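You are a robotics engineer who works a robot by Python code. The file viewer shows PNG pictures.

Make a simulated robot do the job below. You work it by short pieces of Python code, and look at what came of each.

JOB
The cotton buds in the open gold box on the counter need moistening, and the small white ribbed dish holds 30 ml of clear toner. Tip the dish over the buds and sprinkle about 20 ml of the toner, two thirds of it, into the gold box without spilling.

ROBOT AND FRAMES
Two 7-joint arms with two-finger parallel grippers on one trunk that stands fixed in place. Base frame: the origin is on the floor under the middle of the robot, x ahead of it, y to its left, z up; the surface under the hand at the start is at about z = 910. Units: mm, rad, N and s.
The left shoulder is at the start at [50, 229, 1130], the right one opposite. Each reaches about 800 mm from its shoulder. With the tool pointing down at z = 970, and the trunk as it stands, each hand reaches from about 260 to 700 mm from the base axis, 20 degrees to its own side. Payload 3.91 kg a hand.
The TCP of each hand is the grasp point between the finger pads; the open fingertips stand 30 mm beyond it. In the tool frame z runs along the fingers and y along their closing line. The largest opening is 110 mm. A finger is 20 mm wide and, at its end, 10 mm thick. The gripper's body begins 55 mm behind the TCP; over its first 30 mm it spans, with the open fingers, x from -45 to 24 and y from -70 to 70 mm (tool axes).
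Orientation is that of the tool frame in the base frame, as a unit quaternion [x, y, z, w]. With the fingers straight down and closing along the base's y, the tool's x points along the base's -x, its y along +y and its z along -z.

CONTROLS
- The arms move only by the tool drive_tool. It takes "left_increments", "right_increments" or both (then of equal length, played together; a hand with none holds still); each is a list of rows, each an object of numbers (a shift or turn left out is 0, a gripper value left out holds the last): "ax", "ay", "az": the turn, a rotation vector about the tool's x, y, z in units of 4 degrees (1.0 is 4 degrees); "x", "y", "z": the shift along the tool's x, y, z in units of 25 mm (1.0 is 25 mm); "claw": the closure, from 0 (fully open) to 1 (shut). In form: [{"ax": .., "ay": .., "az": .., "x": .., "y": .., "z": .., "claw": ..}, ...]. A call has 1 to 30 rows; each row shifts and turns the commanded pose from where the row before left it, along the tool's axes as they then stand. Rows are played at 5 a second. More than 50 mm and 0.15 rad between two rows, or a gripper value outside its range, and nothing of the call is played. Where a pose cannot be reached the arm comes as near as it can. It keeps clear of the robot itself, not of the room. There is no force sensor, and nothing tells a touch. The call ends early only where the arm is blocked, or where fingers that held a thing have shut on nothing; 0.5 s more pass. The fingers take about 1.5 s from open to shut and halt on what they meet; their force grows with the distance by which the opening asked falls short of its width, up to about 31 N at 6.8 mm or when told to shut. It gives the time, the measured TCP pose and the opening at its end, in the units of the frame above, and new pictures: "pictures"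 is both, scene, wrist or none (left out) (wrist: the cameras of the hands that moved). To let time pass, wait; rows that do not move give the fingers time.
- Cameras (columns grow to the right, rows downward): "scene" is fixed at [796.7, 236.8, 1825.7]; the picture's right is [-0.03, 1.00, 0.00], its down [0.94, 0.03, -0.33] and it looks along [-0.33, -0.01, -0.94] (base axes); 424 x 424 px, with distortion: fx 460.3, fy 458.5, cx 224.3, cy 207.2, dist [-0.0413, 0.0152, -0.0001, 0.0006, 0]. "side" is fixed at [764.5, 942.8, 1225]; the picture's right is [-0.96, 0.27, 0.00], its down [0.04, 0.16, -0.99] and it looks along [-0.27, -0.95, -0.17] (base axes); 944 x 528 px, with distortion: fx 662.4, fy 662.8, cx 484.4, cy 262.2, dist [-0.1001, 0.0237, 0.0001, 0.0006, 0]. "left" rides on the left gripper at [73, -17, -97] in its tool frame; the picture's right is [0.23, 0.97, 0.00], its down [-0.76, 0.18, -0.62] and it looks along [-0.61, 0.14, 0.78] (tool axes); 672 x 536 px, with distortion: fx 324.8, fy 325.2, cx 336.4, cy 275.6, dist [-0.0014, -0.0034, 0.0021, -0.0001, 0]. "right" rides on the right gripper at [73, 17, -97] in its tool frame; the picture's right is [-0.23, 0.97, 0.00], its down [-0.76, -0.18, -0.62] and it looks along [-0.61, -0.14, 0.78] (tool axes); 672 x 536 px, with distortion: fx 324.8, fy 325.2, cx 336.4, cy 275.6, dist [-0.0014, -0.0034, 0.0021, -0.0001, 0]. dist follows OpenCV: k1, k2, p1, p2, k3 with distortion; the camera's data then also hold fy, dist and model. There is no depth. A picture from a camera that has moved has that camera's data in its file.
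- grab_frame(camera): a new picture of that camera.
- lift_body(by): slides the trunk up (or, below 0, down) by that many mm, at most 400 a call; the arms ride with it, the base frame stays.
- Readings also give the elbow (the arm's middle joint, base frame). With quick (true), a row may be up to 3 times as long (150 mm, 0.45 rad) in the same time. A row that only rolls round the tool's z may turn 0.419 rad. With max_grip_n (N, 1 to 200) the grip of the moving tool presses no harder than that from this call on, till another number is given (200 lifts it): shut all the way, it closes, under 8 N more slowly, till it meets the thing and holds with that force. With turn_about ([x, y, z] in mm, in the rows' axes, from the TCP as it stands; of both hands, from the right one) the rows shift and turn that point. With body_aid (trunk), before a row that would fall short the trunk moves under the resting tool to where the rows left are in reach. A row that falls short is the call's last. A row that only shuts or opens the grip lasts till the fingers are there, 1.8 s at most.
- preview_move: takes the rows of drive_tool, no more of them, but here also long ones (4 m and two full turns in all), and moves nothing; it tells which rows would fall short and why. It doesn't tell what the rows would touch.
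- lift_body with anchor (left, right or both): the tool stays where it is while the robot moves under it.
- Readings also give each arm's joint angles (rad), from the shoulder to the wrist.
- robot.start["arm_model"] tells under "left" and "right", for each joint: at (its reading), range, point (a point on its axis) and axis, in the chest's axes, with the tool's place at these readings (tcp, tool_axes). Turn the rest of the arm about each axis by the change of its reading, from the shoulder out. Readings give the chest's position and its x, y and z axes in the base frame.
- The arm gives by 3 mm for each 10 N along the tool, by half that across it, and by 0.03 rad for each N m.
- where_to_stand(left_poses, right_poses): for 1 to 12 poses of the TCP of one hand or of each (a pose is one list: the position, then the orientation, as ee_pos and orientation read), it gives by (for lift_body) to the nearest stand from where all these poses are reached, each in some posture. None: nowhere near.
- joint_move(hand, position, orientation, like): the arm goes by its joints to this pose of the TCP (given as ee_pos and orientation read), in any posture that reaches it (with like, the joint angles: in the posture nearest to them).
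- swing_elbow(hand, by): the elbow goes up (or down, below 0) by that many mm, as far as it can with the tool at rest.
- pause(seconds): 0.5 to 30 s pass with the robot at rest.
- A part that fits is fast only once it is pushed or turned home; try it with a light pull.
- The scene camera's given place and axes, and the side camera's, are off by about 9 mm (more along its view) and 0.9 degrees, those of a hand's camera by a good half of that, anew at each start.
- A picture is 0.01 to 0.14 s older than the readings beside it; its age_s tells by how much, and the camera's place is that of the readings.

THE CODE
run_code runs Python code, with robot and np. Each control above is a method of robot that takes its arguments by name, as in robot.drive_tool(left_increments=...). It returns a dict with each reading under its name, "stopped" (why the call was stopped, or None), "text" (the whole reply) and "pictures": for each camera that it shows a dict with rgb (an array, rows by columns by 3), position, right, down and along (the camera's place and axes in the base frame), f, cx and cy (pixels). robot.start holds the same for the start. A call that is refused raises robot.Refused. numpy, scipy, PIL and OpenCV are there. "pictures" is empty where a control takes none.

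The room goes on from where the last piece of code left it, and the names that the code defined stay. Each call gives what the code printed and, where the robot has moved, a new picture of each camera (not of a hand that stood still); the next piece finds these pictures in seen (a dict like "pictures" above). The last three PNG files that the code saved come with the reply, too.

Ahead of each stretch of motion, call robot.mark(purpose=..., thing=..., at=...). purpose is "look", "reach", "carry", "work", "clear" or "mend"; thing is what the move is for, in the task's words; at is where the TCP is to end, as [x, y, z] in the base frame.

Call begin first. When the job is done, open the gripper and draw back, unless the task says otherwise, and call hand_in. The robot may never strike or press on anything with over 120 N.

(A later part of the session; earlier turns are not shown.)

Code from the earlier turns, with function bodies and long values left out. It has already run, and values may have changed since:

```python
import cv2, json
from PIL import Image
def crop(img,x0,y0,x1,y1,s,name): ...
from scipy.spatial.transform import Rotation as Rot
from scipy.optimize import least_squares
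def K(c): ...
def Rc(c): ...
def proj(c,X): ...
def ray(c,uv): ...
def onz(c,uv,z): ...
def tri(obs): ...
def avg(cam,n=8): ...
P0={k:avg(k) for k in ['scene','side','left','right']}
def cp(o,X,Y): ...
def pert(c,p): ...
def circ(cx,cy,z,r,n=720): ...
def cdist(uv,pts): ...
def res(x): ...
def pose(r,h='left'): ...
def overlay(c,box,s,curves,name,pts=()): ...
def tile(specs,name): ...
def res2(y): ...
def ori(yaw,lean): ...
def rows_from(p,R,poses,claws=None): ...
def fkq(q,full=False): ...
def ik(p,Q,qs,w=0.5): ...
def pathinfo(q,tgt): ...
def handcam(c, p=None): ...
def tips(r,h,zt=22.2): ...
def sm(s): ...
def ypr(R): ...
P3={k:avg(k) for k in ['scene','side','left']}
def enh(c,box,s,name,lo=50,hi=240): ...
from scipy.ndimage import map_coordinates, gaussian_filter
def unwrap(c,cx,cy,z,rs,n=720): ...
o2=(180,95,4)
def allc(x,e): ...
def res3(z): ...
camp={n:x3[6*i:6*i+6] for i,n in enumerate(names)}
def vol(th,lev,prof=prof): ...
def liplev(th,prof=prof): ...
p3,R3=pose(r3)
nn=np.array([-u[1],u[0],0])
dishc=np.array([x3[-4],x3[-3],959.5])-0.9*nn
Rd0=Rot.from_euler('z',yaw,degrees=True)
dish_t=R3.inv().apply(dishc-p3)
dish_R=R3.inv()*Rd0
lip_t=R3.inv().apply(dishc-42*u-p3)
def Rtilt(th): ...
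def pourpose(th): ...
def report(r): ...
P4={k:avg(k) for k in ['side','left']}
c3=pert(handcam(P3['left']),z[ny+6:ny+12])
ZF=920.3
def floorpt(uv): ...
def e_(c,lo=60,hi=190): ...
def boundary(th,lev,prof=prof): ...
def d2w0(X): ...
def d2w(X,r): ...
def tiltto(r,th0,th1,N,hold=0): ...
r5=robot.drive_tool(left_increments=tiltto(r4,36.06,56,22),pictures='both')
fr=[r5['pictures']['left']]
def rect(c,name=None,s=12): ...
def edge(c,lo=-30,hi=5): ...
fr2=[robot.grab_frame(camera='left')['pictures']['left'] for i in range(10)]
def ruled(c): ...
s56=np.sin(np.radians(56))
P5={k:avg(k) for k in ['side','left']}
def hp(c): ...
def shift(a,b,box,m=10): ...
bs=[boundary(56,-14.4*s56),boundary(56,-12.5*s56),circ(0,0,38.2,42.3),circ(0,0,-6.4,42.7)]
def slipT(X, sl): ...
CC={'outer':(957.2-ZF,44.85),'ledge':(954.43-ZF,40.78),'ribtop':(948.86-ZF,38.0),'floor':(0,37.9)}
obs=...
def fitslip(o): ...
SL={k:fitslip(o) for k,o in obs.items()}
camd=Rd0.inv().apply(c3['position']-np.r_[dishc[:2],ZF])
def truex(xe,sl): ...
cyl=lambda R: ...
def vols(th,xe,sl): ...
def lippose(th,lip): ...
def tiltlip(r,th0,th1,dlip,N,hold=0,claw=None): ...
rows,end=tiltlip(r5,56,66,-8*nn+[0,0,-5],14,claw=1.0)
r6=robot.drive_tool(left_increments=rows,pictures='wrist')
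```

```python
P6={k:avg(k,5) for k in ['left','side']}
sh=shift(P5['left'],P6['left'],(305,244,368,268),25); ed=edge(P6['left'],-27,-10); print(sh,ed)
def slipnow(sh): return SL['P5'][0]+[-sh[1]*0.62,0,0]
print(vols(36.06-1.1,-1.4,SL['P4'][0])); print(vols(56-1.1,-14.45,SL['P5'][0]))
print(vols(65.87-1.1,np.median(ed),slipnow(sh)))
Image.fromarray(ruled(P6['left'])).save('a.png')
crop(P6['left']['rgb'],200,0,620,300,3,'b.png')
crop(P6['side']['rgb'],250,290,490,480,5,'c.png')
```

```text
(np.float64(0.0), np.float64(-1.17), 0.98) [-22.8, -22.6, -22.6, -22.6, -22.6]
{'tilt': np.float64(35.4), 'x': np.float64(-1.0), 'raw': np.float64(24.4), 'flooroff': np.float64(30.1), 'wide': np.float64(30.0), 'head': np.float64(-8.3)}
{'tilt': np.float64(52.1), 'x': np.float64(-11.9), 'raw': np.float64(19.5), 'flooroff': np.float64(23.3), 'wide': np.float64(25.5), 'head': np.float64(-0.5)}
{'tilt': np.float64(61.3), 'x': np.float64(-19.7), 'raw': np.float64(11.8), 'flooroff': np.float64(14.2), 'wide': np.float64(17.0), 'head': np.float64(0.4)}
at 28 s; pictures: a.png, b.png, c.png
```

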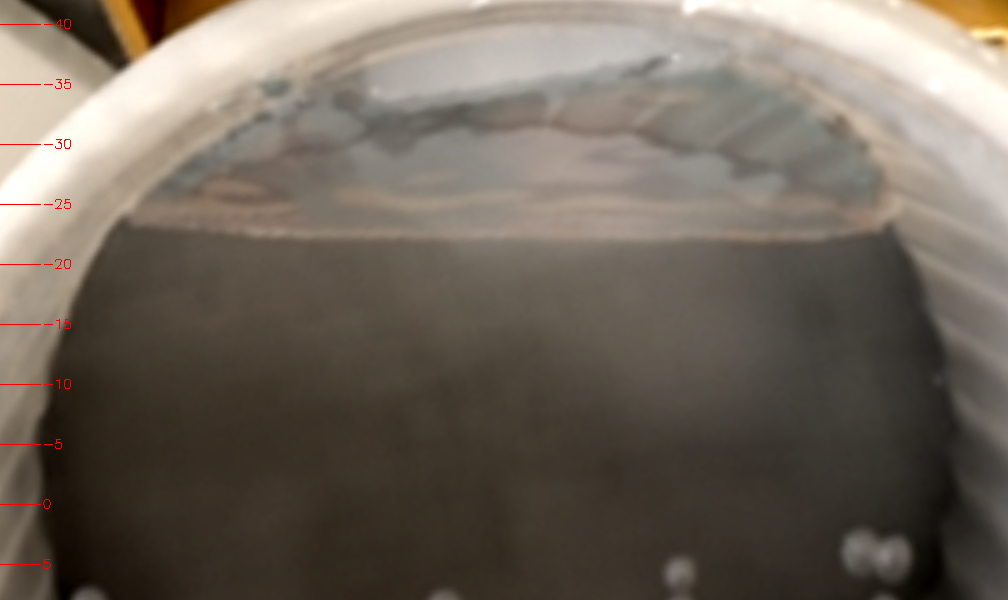

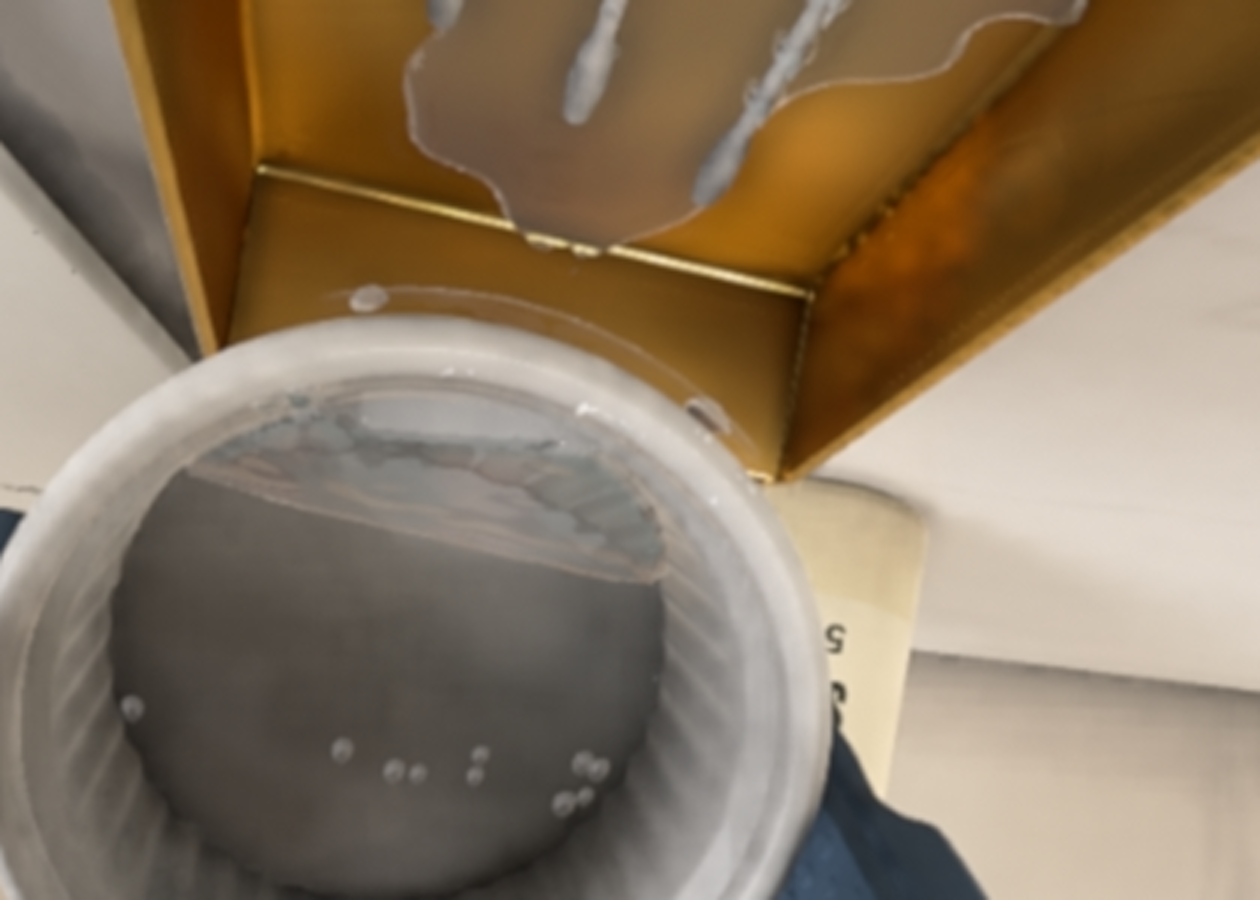

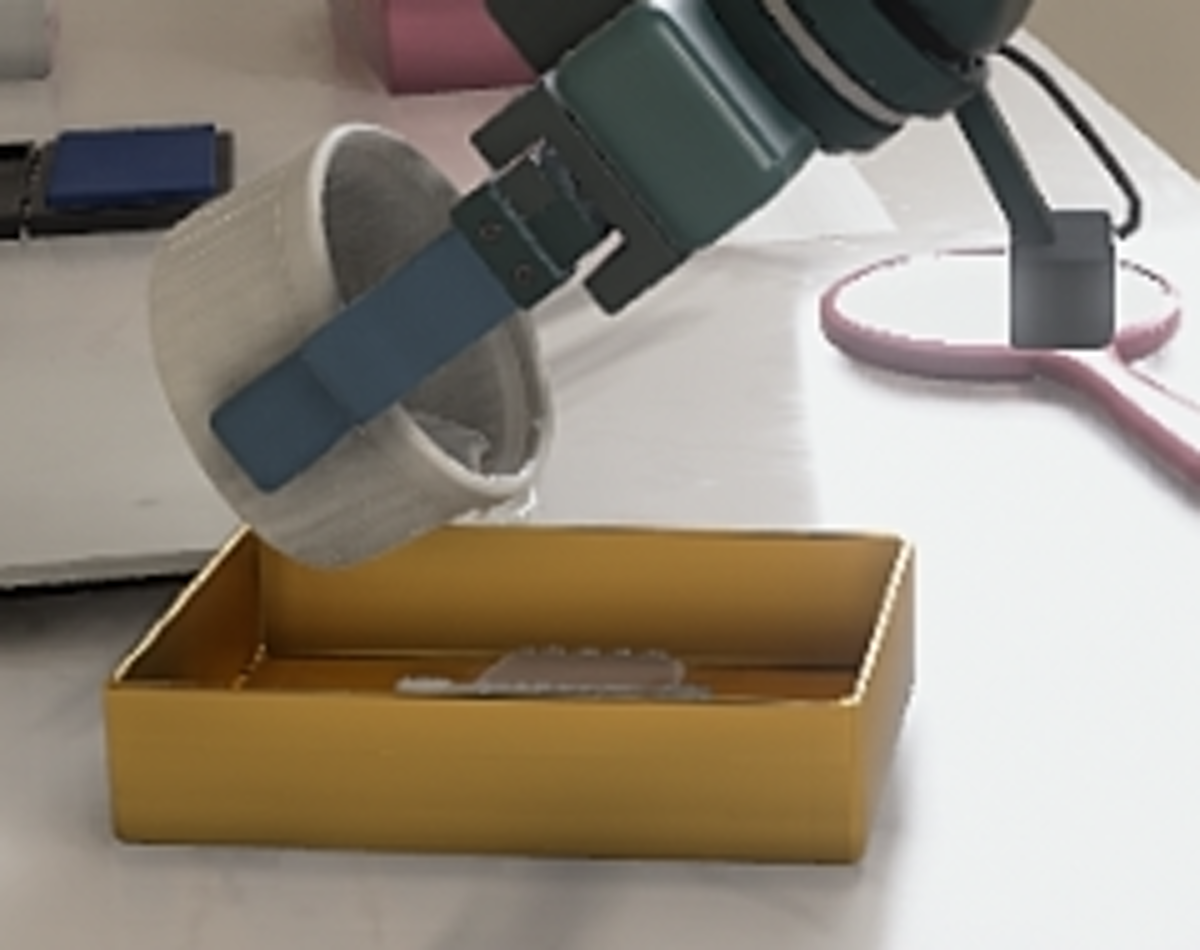

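```python
rows,end=tiltlip(r6,65.87,70.3,np.array([0,0,-2.]),7)
robot.mark(purpose="work",thing="pour toner from the dish over the cotton buds in the gold box",at=end.round(1).tolist())
r7=robot.drive_tool(left_increments=rows,pictures='wrist'); report(r7)
sh=shift(P5['left'],r7['pictures']['left'],(305,244,368,268),25); ed=edge(r7['pictures']['left'],-28,-10); print(sh,ed)
```

```text
stopped None t 30.0 tcp [ 728.5  220.  1011.2] gap 87.7 tilt 70.16 lip [707.6 227.4 973.5] [-21.56 -56.56  -0.32] [1.552, 0.658, -1.573, 1.15, 1.386, -0.576, 0.215]
(np.float64(0.17), np.float64(-1.33), 0.96) [-25.6, -25.6, -25.4, -25.6, -26.0]
at 30 s; pictures: scene, left, side
```

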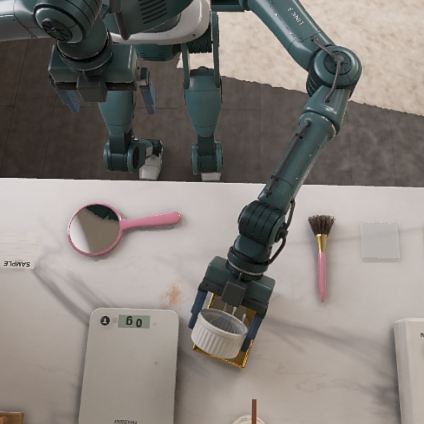

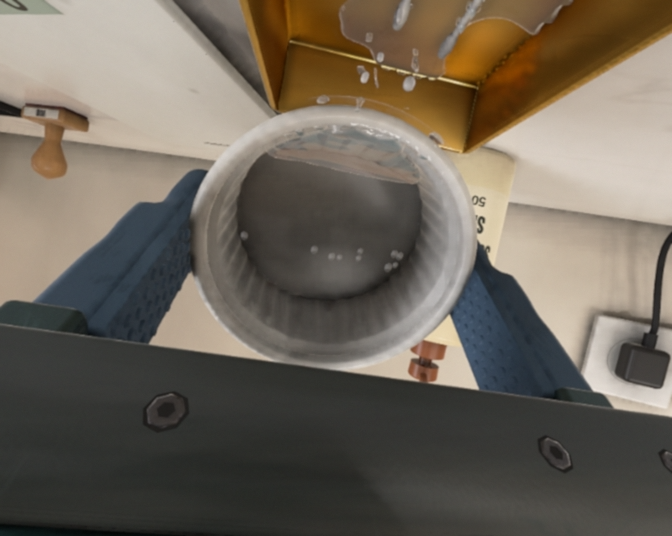

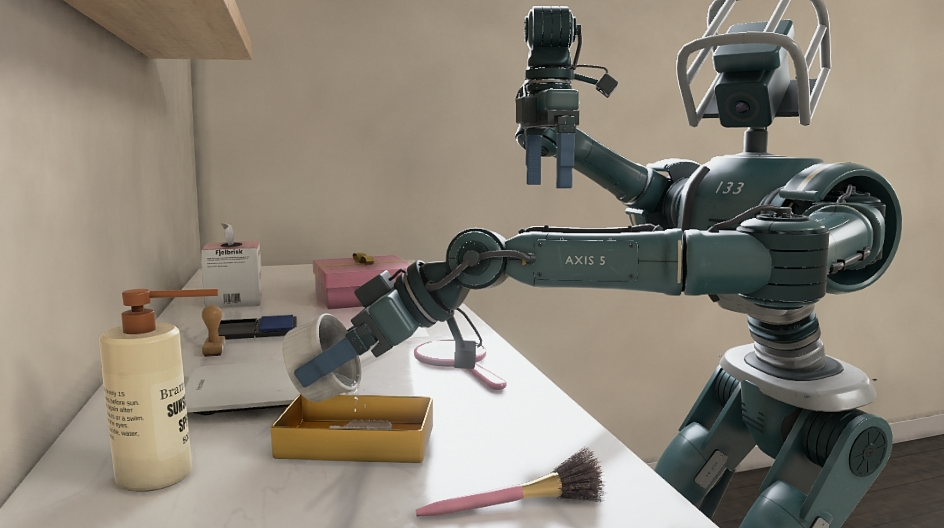

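```python
P7={k:avg(k,5) for k in ['left','side']}
sh=shift(P5['left'],P7['left'],(305,244,368,268),25); ed=edge(P7['left'],-28,-15); print(sh,ed)
print(vols(70.16-1.1,np.median(ed),slipnow(sh)))
Image.fromarray(ruled(P7['left'])).save('a.png')
crop(P7['side']['rgb'],250,290,490,480,5,'c.png')
```

```text
(np.float64(0.0), np.float64(-1.33), 0.96) [-26.2, -26.2, -26.0, -25.8, -26.0]
{'tilt': np.float64(65.5), 'x': np.float64(-23.1), 'raw': np.float64(8.7), 'flooroff': np.float64(10.5), 'wide': np.float64(13.4), 'head': np.float64(0.5)}
at 32 s; pictures: a.png, c.png
```

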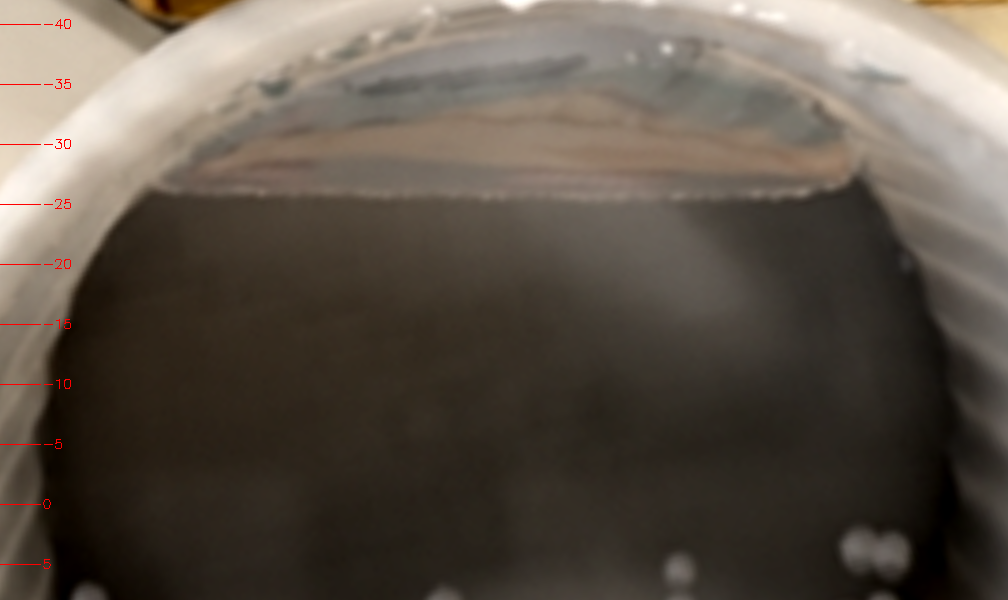

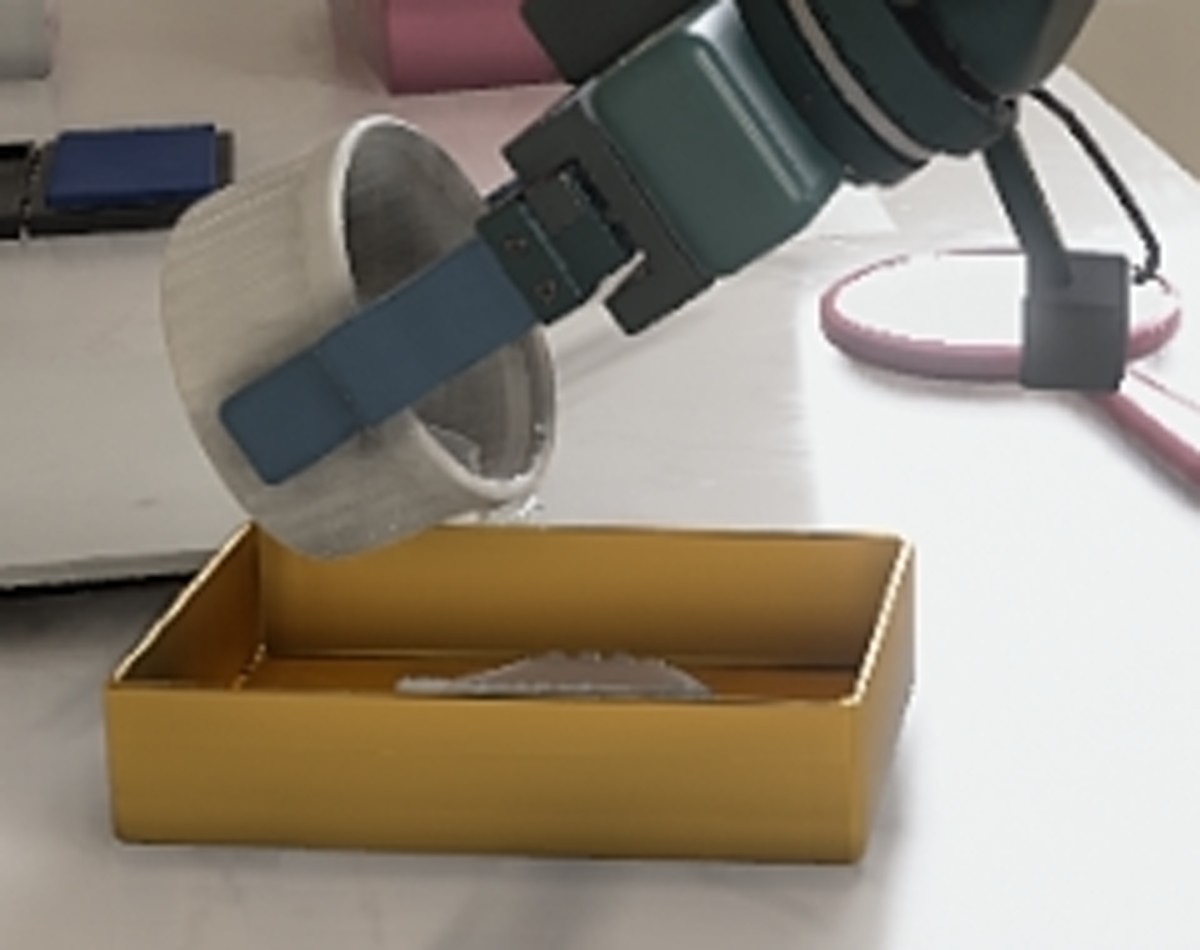

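```python
rows,end=tiltlip(r7,70.16,71.6,np.array([0,0,-0.5]),3)
r8=robot.drive_tool(left_increments=rows,pictures='wrist'); report(r8)
```

```text
stopped None t 32.5 tcp [ 727.9  220.4 1010.1] gap 87.7 tilt 71.59 lip [707.9 227.4 971.8] [-2.161e+01 -5.799e+01 -2.000e-02] [1.543, 0.67, -1.574, 1.169, 1.354, -0.546, 0.241]
at 33 s; pictures: scene, side
```

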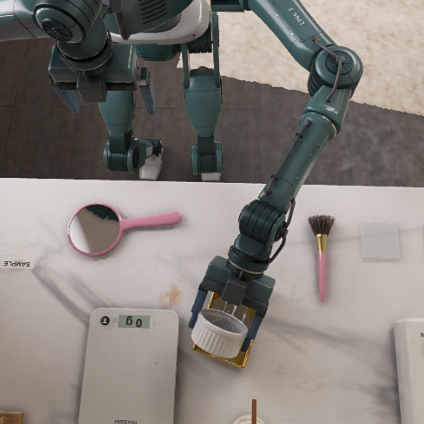

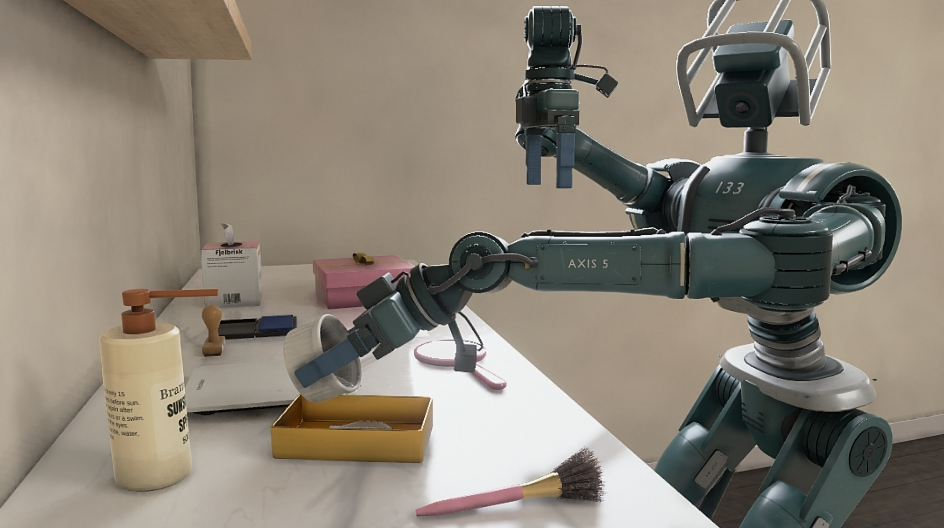

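```python
P8={k:avg(k,5) for k in ['left','side']}
sh=shift(P5['left'],P8['left'],(305,244,368,268),25); ed=edge(P8['left'],-29,-15); print(sh,ed)
def handtilt(r): return np.degrees(np.arccos((pose(r)[1]*dish_R).apply([0,0,1])[2]))
print(vols(handtilt(r8)-1.1,np.median(ed),slipnow(sh)))
Image.fromarray(ruled(P8['left'])).save('a.png')
crop(P8['side']['rgb'],250,290,490,480,5,'c.png')
```

```text
(np.float64(0.0), np.float64(-1.5), 0.96) [-26.8, -26.8, -26.8, -26.6, -26.6]
{'tilt': np.float64(66.8), 'x': np.float64(-23.8), 'raw': np.float64(8.2), 'flooroff': np.float64(9.9), 'wide': np.float64(12.9), 'head': np.float64(0.8)}
at 33 s; pictures: a.png, c.png
```

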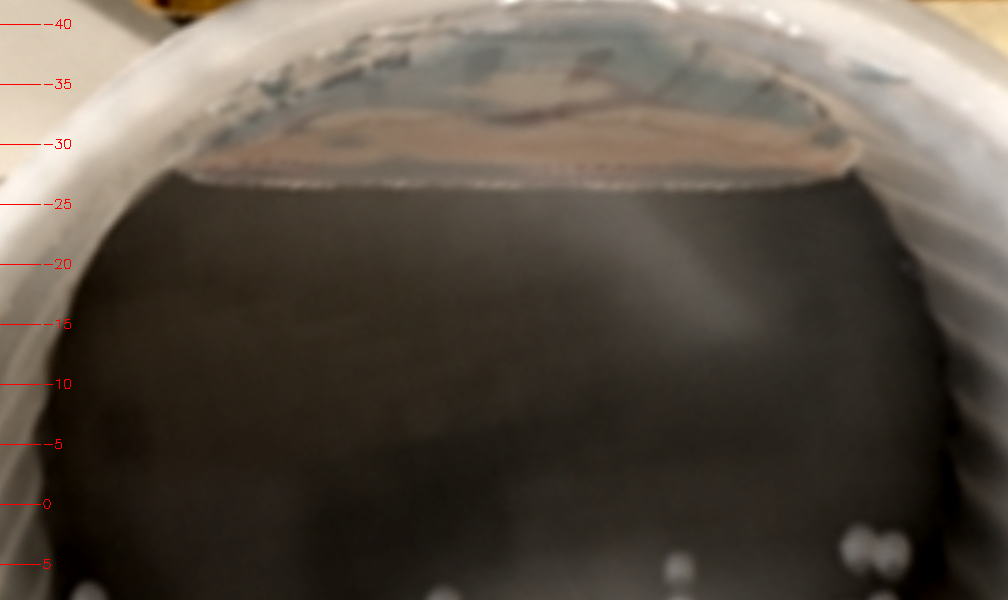

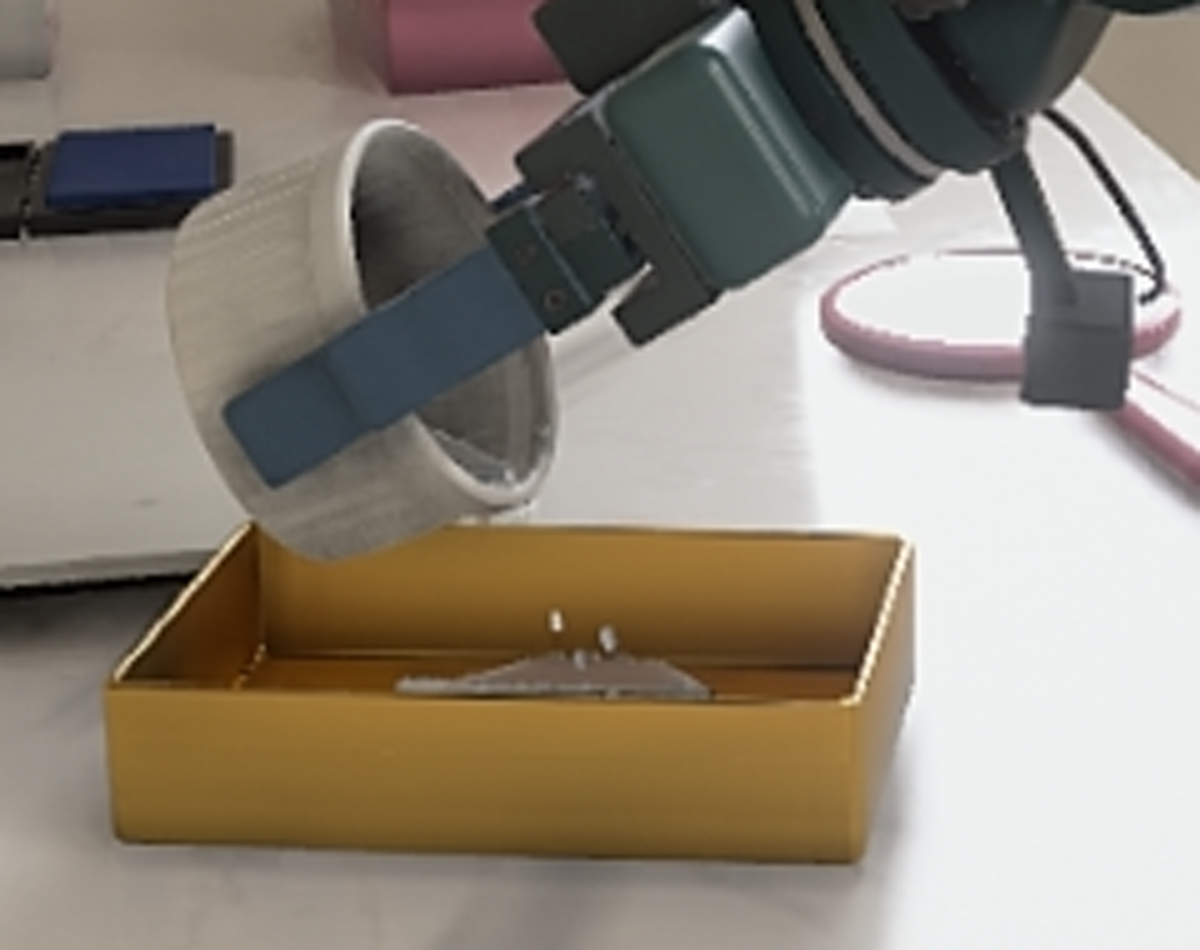

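```python
p8,R8=pose(r8); pe,Qe=pourpose(40.2)
rows,end=tiltlip(r8,handtilt(r8),40.2,(pe+Qe.apply(lip_t))+[0,0,3]-(p8+R8.apply(lip_t)),13)
robot.mark(purpose="work",thing="right the dish over the gold box to end the pour",at=end.round(1).tolist())
r9=robot.drive_tool(left_increments=rows,pictures='wrist'); report(r9)
P9={k:avg(k,5) for k in ['side','left']}
sh=shift(P5['left'],P9['left'],(305,244,368,268),25); ed=edge(P9['left'],-25,-5); print(sh,ed)
print(vols(handtilt(r9)-1.1,np.median(ed),slipnow(sh)))
Image.fromarray(ruled(P9['left'])).save('a.png')
crop(P9['side']['rgb'],250,290,490,480,5,'c.png')
```

```text
stopped None t 35.8 tcp [ 714.9  231.7 1015. ] gap 87.7 tilt 40.33 lip [679.5 245.3 993.3] [-22.17 -26.73   0.06] [1.67, 0.386, -1.583, 0.665, 1.658, -1.194, -0.113]
(np.float64(0.17), np.float64(-2.83), 0.9) [-20.2, -19.8, -19.6, -19.6, -19.4]
{'tilt': np.float64(34.7), 'x': np.float64(-16.2), 'raw': np.float64(6.5), 'flooroff': np.float64(9.4), 'wide': np.float64(9.2), 'head': np.float64(-17.6)}
at 36 s; pictures: scene, left, side, a.png, c.png
```

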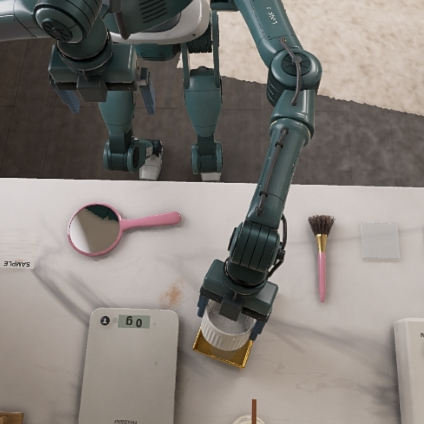

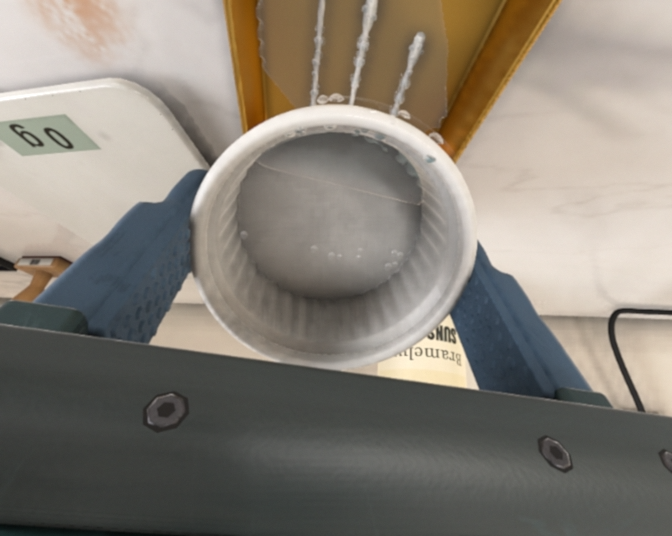

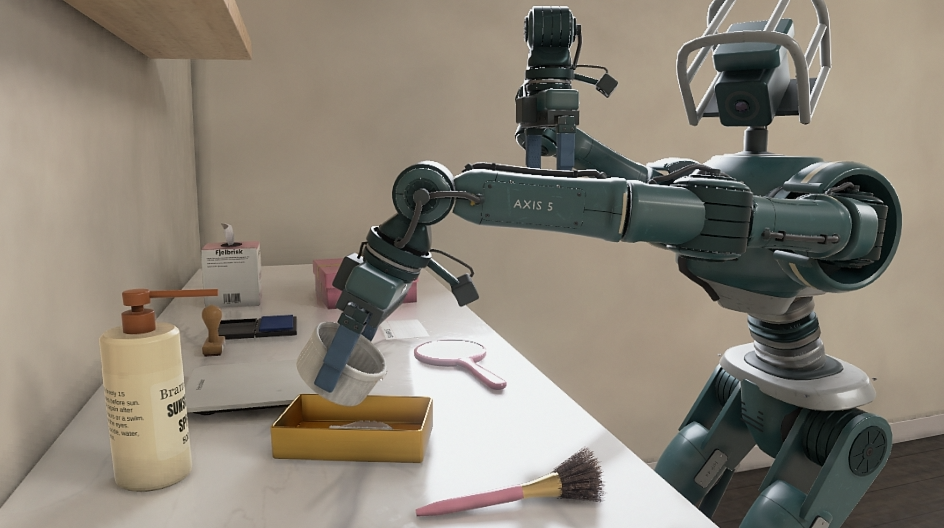

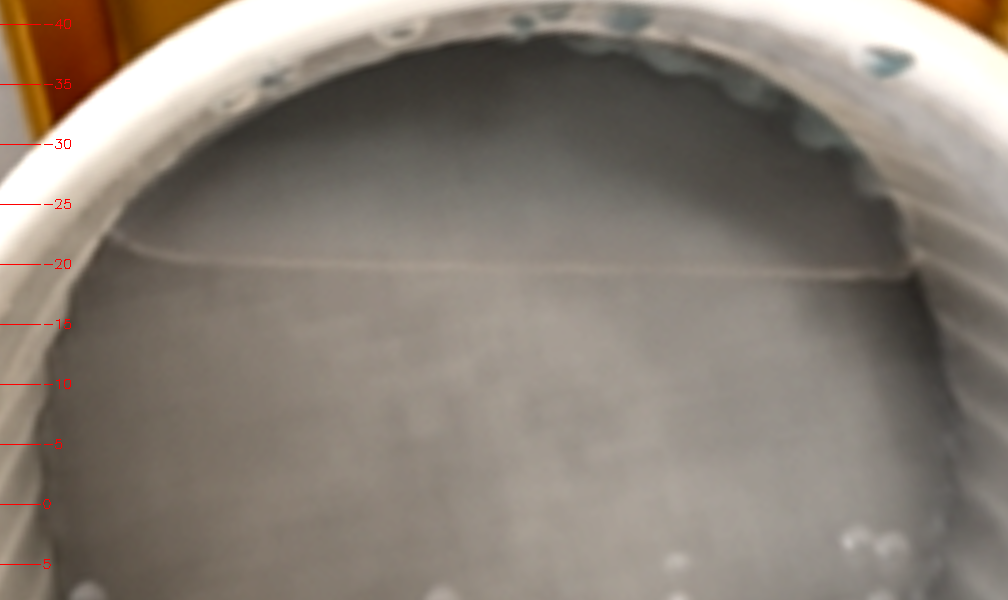

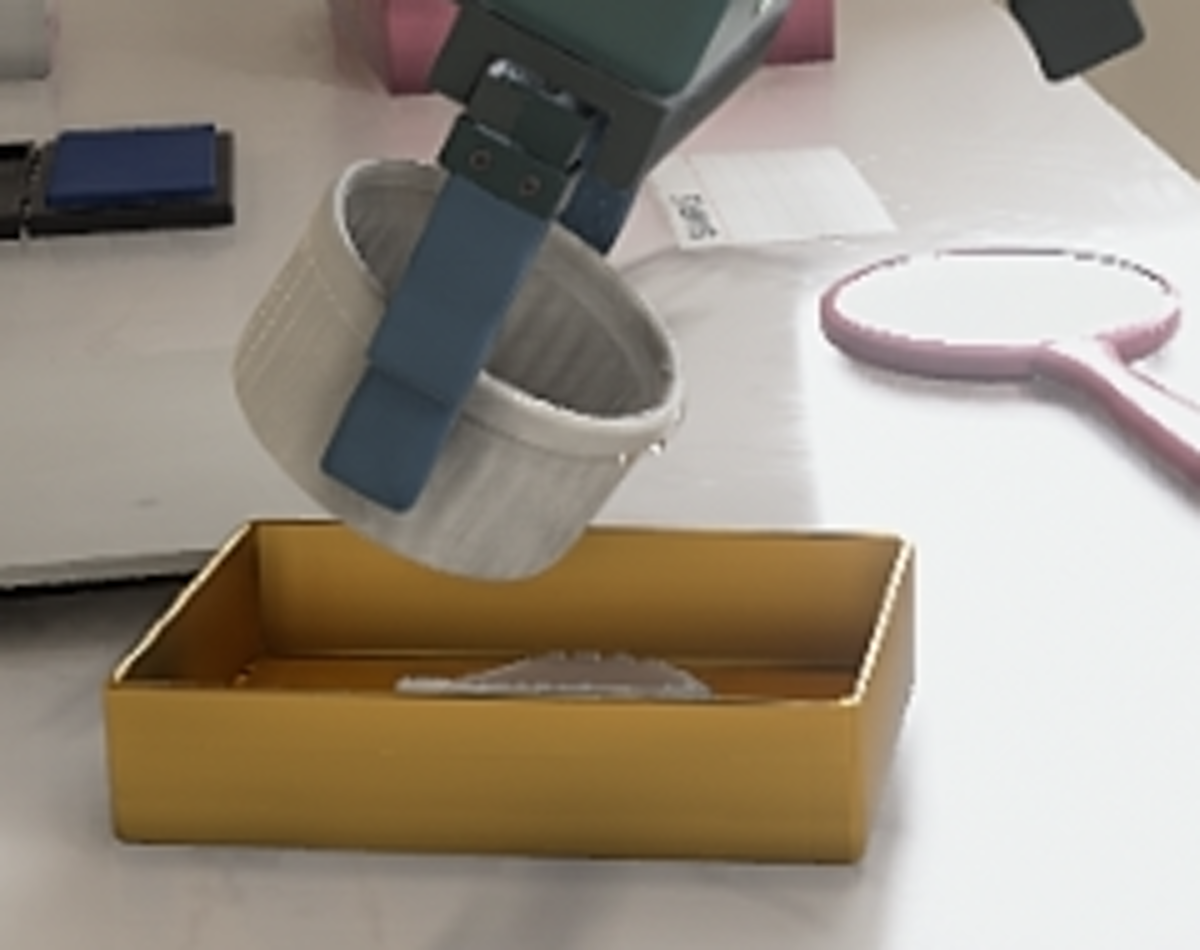

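```python
p9,R9=pose(r9); th9=handtilt(r9); thE=4.7
piv_t=dish_t+dish_R.apply([0,0,-4.2]); piv0=p3+R3.apply(piv_t)
PE=piv0-Rtilt(thE).apply(piv_t)+0.9*nn+[0,0,-0.5]
N=30; back=[]; q=np.array(r9['left_joint angles']); worst=0
for i in range(1,N+1):
    s=i/N; h=sm(s/0.76); th=th9+(thE-th9)*sm(s/0.64)
    zz=p9[2]+(1020-p9[2])*sm(s/0.3)+(PE[2]-1020)*sm((s-0.52)/0.48)
    back.append((np.r_[p9[:2]+(PE[:2]-p9[:2])*h,zz],Rtilt(th)))
rows=rows_from(p9,R9,back)
pv=robot.preview_move(left_increments=rows); print(pv['text'],PE)
if 'every row is in reach' in pv['text']:
    robot.mark(purpose="carry",thing="small white ribbed dish",at=PE.round(1).tolist())
    r10=robot.drive_tool(left_increments=rows); report(r10)
    P10={k:avg(k,5) for k in ['side','left']}
    tile([(P3['side'],500,380,110,100,6),(P10['side'],500,380,110,100,6)],'a.png')
```

```text
every row is in reach [510.1227947  316.31905588 951.09280609]
stopped None t 43.6 tcp [512.3 316.9 954.3] gap 87.7 tilt 4.79 lip [471.6 332.3 958.7] [-21.72   8.82   0.29] [1.71, 0.829, -1.756, 1.386, 1.7, -1.662, 0.168]
at 44 s; pictures: scene, left, side, a.png
```

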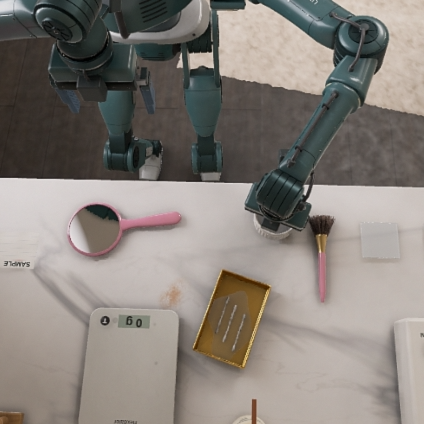

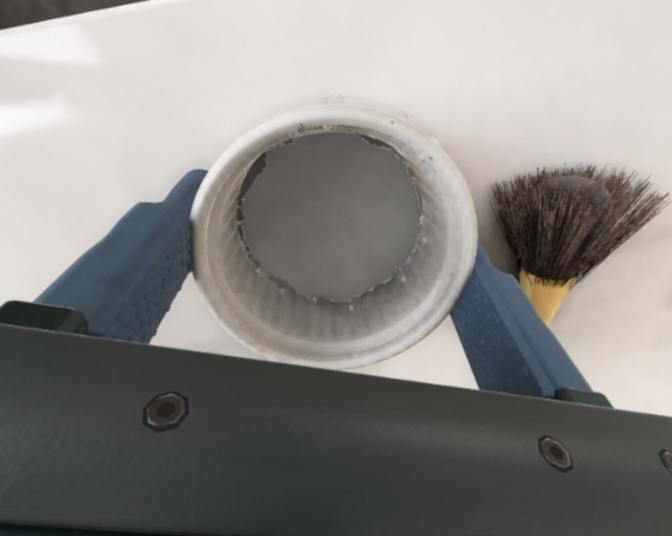

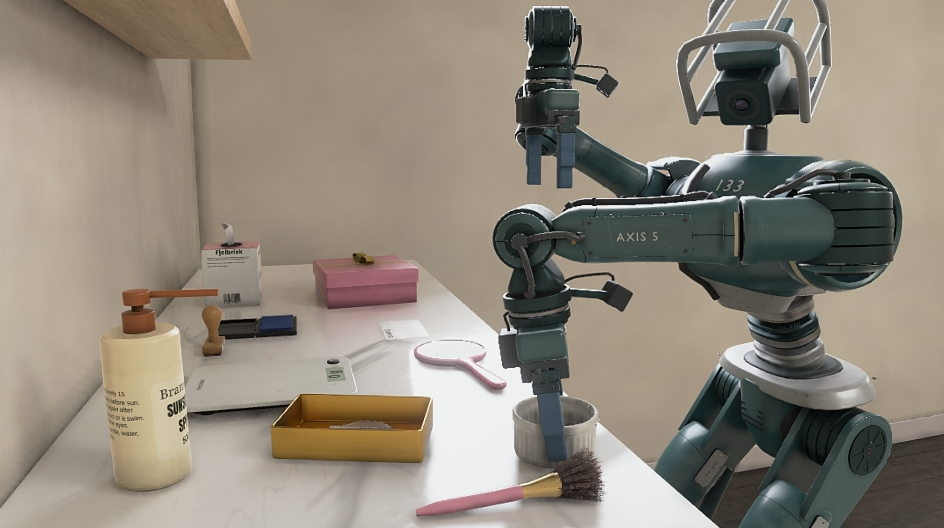

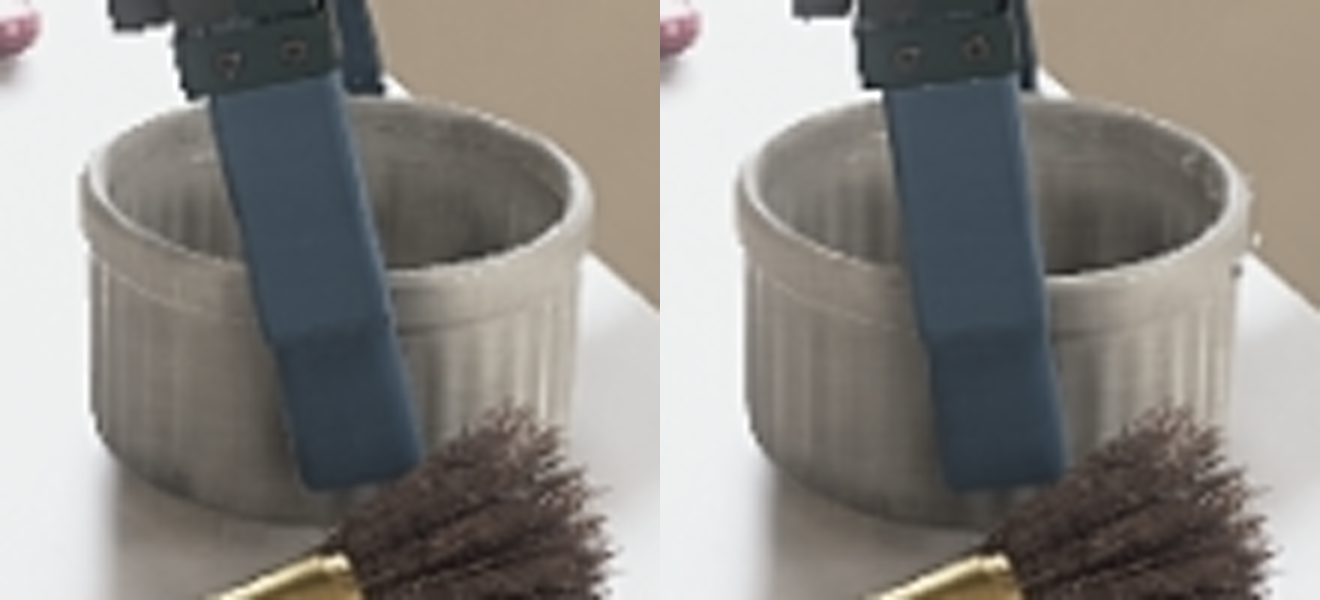

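```python
p10,R10=pose(r10); UP=np.array([470,333,1085.])
robot.mark(purpose="clear",thing="small white ribbed dish",at=UP.tolist())
r11=robot.drive_tool(left_increments=[{'claw':1-100/110}]); print(r11['left_finger_gap'],r11['left_ee_pos'],r11['stopped'])
if r11['left_finger_gap']>96:
    p11,R11=pose(r11); N=12; poses=[];claws=[]
    for i in range(1,N+1):
        s=i/N; h=sm((s-0.35)/0.65)
        poses.append((np.r_[p11[:2]+(UP[:2]-p11[:2])*h,p11[2]+(UP[2]-p11[2])*sm(s)],ori(-21.8,8.8*(1-h)))); claws.append(0.0 if s>0.45 else None)
    r12=robot.drive_tool(left_increments=rows_from(p11,R11,poses,claws)); print(r12['text'])
    PF={k:avg(k,5) for k in ['scene','side','left']}
    tile([(P0['scene'],170,170,170,220,4),(PF['scene'],170,170,170,220,4)],'a.png')
    Image.fromarray(np.vstack([cv2.resize(c['side']['rgb'][340:528,180:660],None,fx=3,fy=3,interpolation=cv2.INTER_CUBIC) for c in (P0,PF)])).save('b.png')
```

```text
100.5 [510.7, 316.6, 951.2] None
t: 47.3
left_ee_pos: [472.0, 333.7, 1086.1]
left_orientation: [0.191, 0.982, -0.005, -0.002]
left_finger_gap: 110.3
left_joint angles: [1.946, 1.002, -1.632, 1.569, 1.787, -1.827, 0.204]
left_elbow: [222.8, 479.1, 1199.3]
right_ee_pos: [414.0, 40.2, 1207.9]
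right_orientation: [0.0, 1.0, 0.0, 0.0]
right_finger_gap: 110.0
right_joint angles: [2.028, 0.031, -1.295, 1.203, -1.215, 1.981, -1.833]
right_elbow: [326.3, -218.1, 1274.9]
left joints allow a turn about the tool's z of: [3.142, -2.793]
trunk travel left (down, up): [-350.0, 153.0]
chest position: [-0.4, 0.6, 1129.6]
chest axes: [[1.0, 0.0, 0.0], [0.0, 1.0, -0.0001], [0.0, 0.0001, 1.0]]
at 47 s; pictures: scene, left, side, a.png, b.png
```

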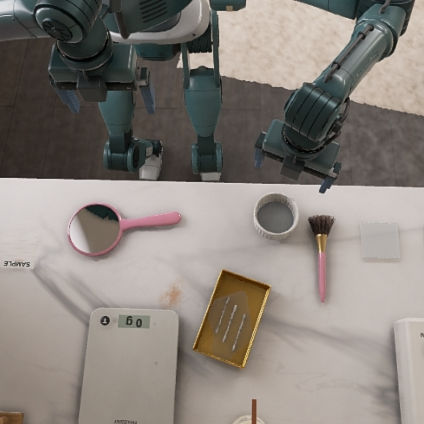

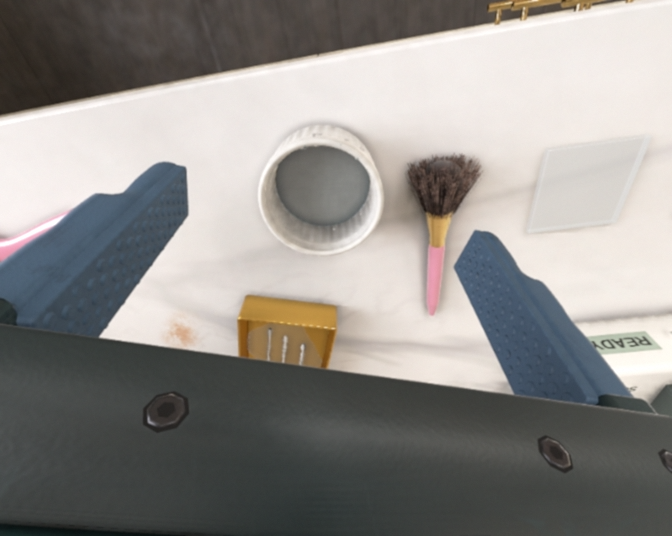

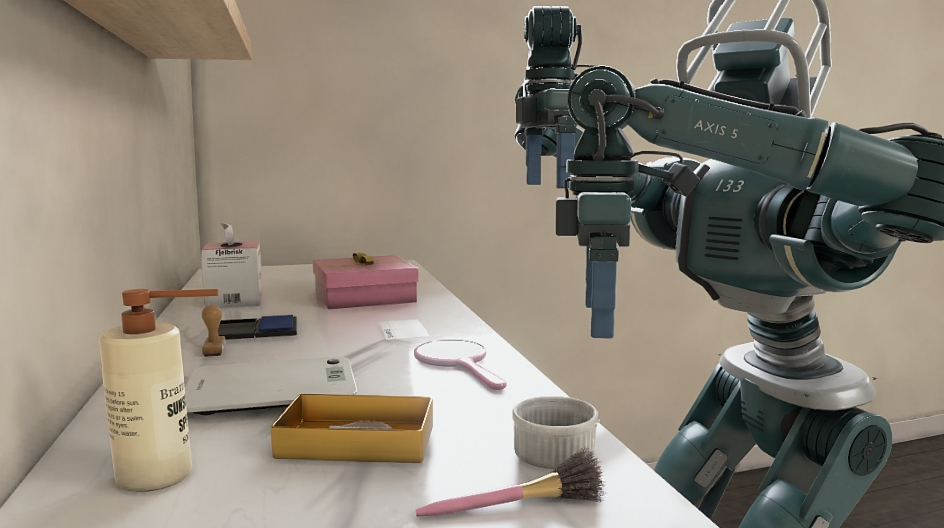

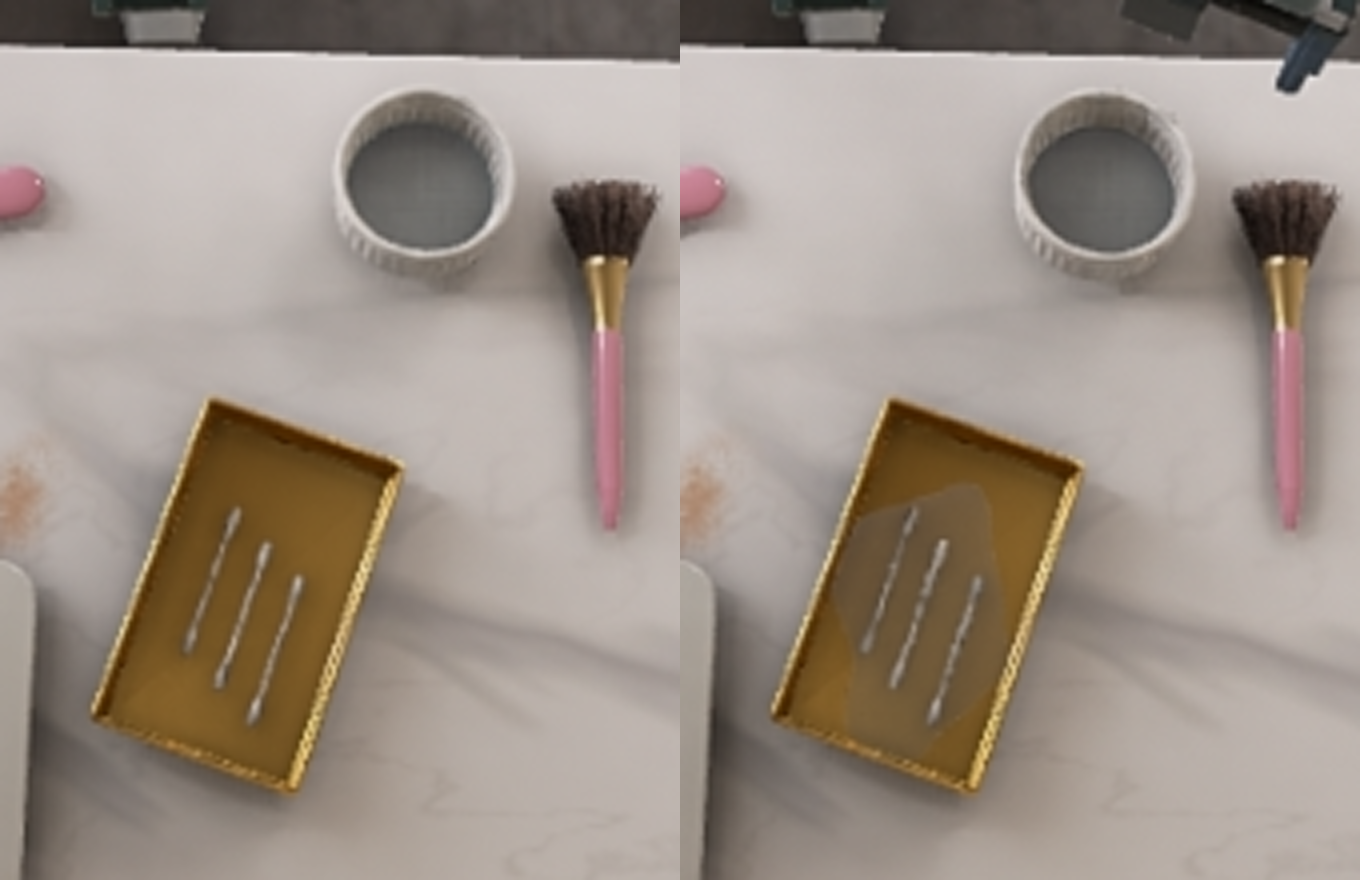

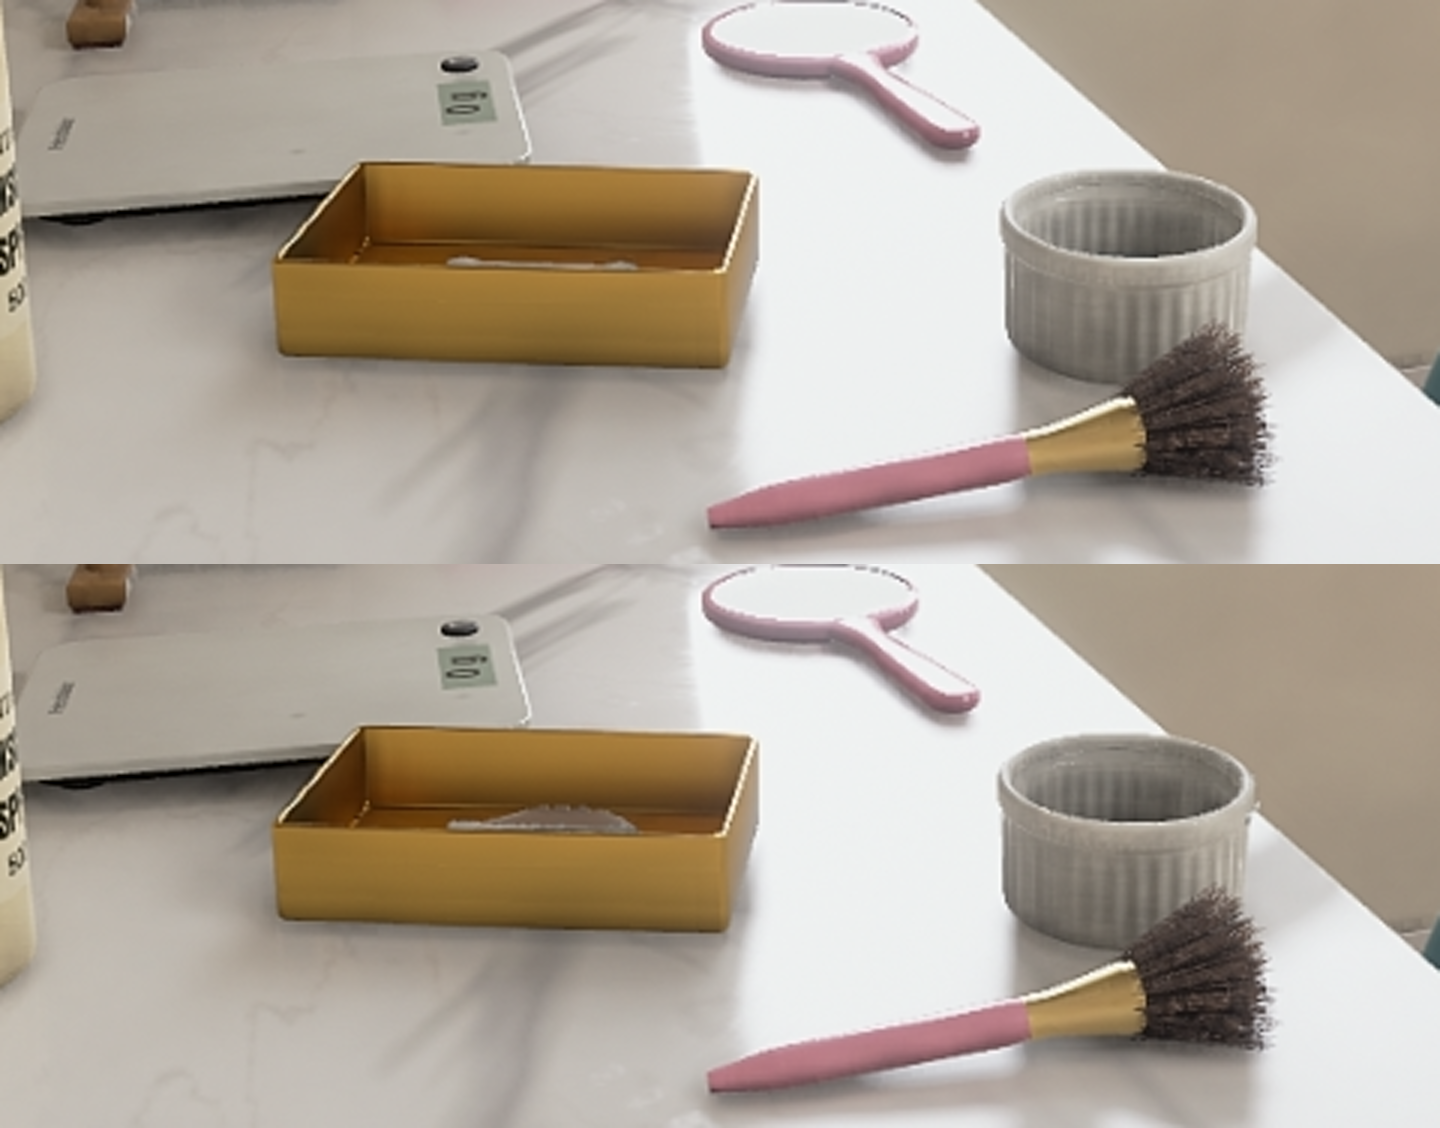

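Request:
hand_in()

```text
Handed in.
```

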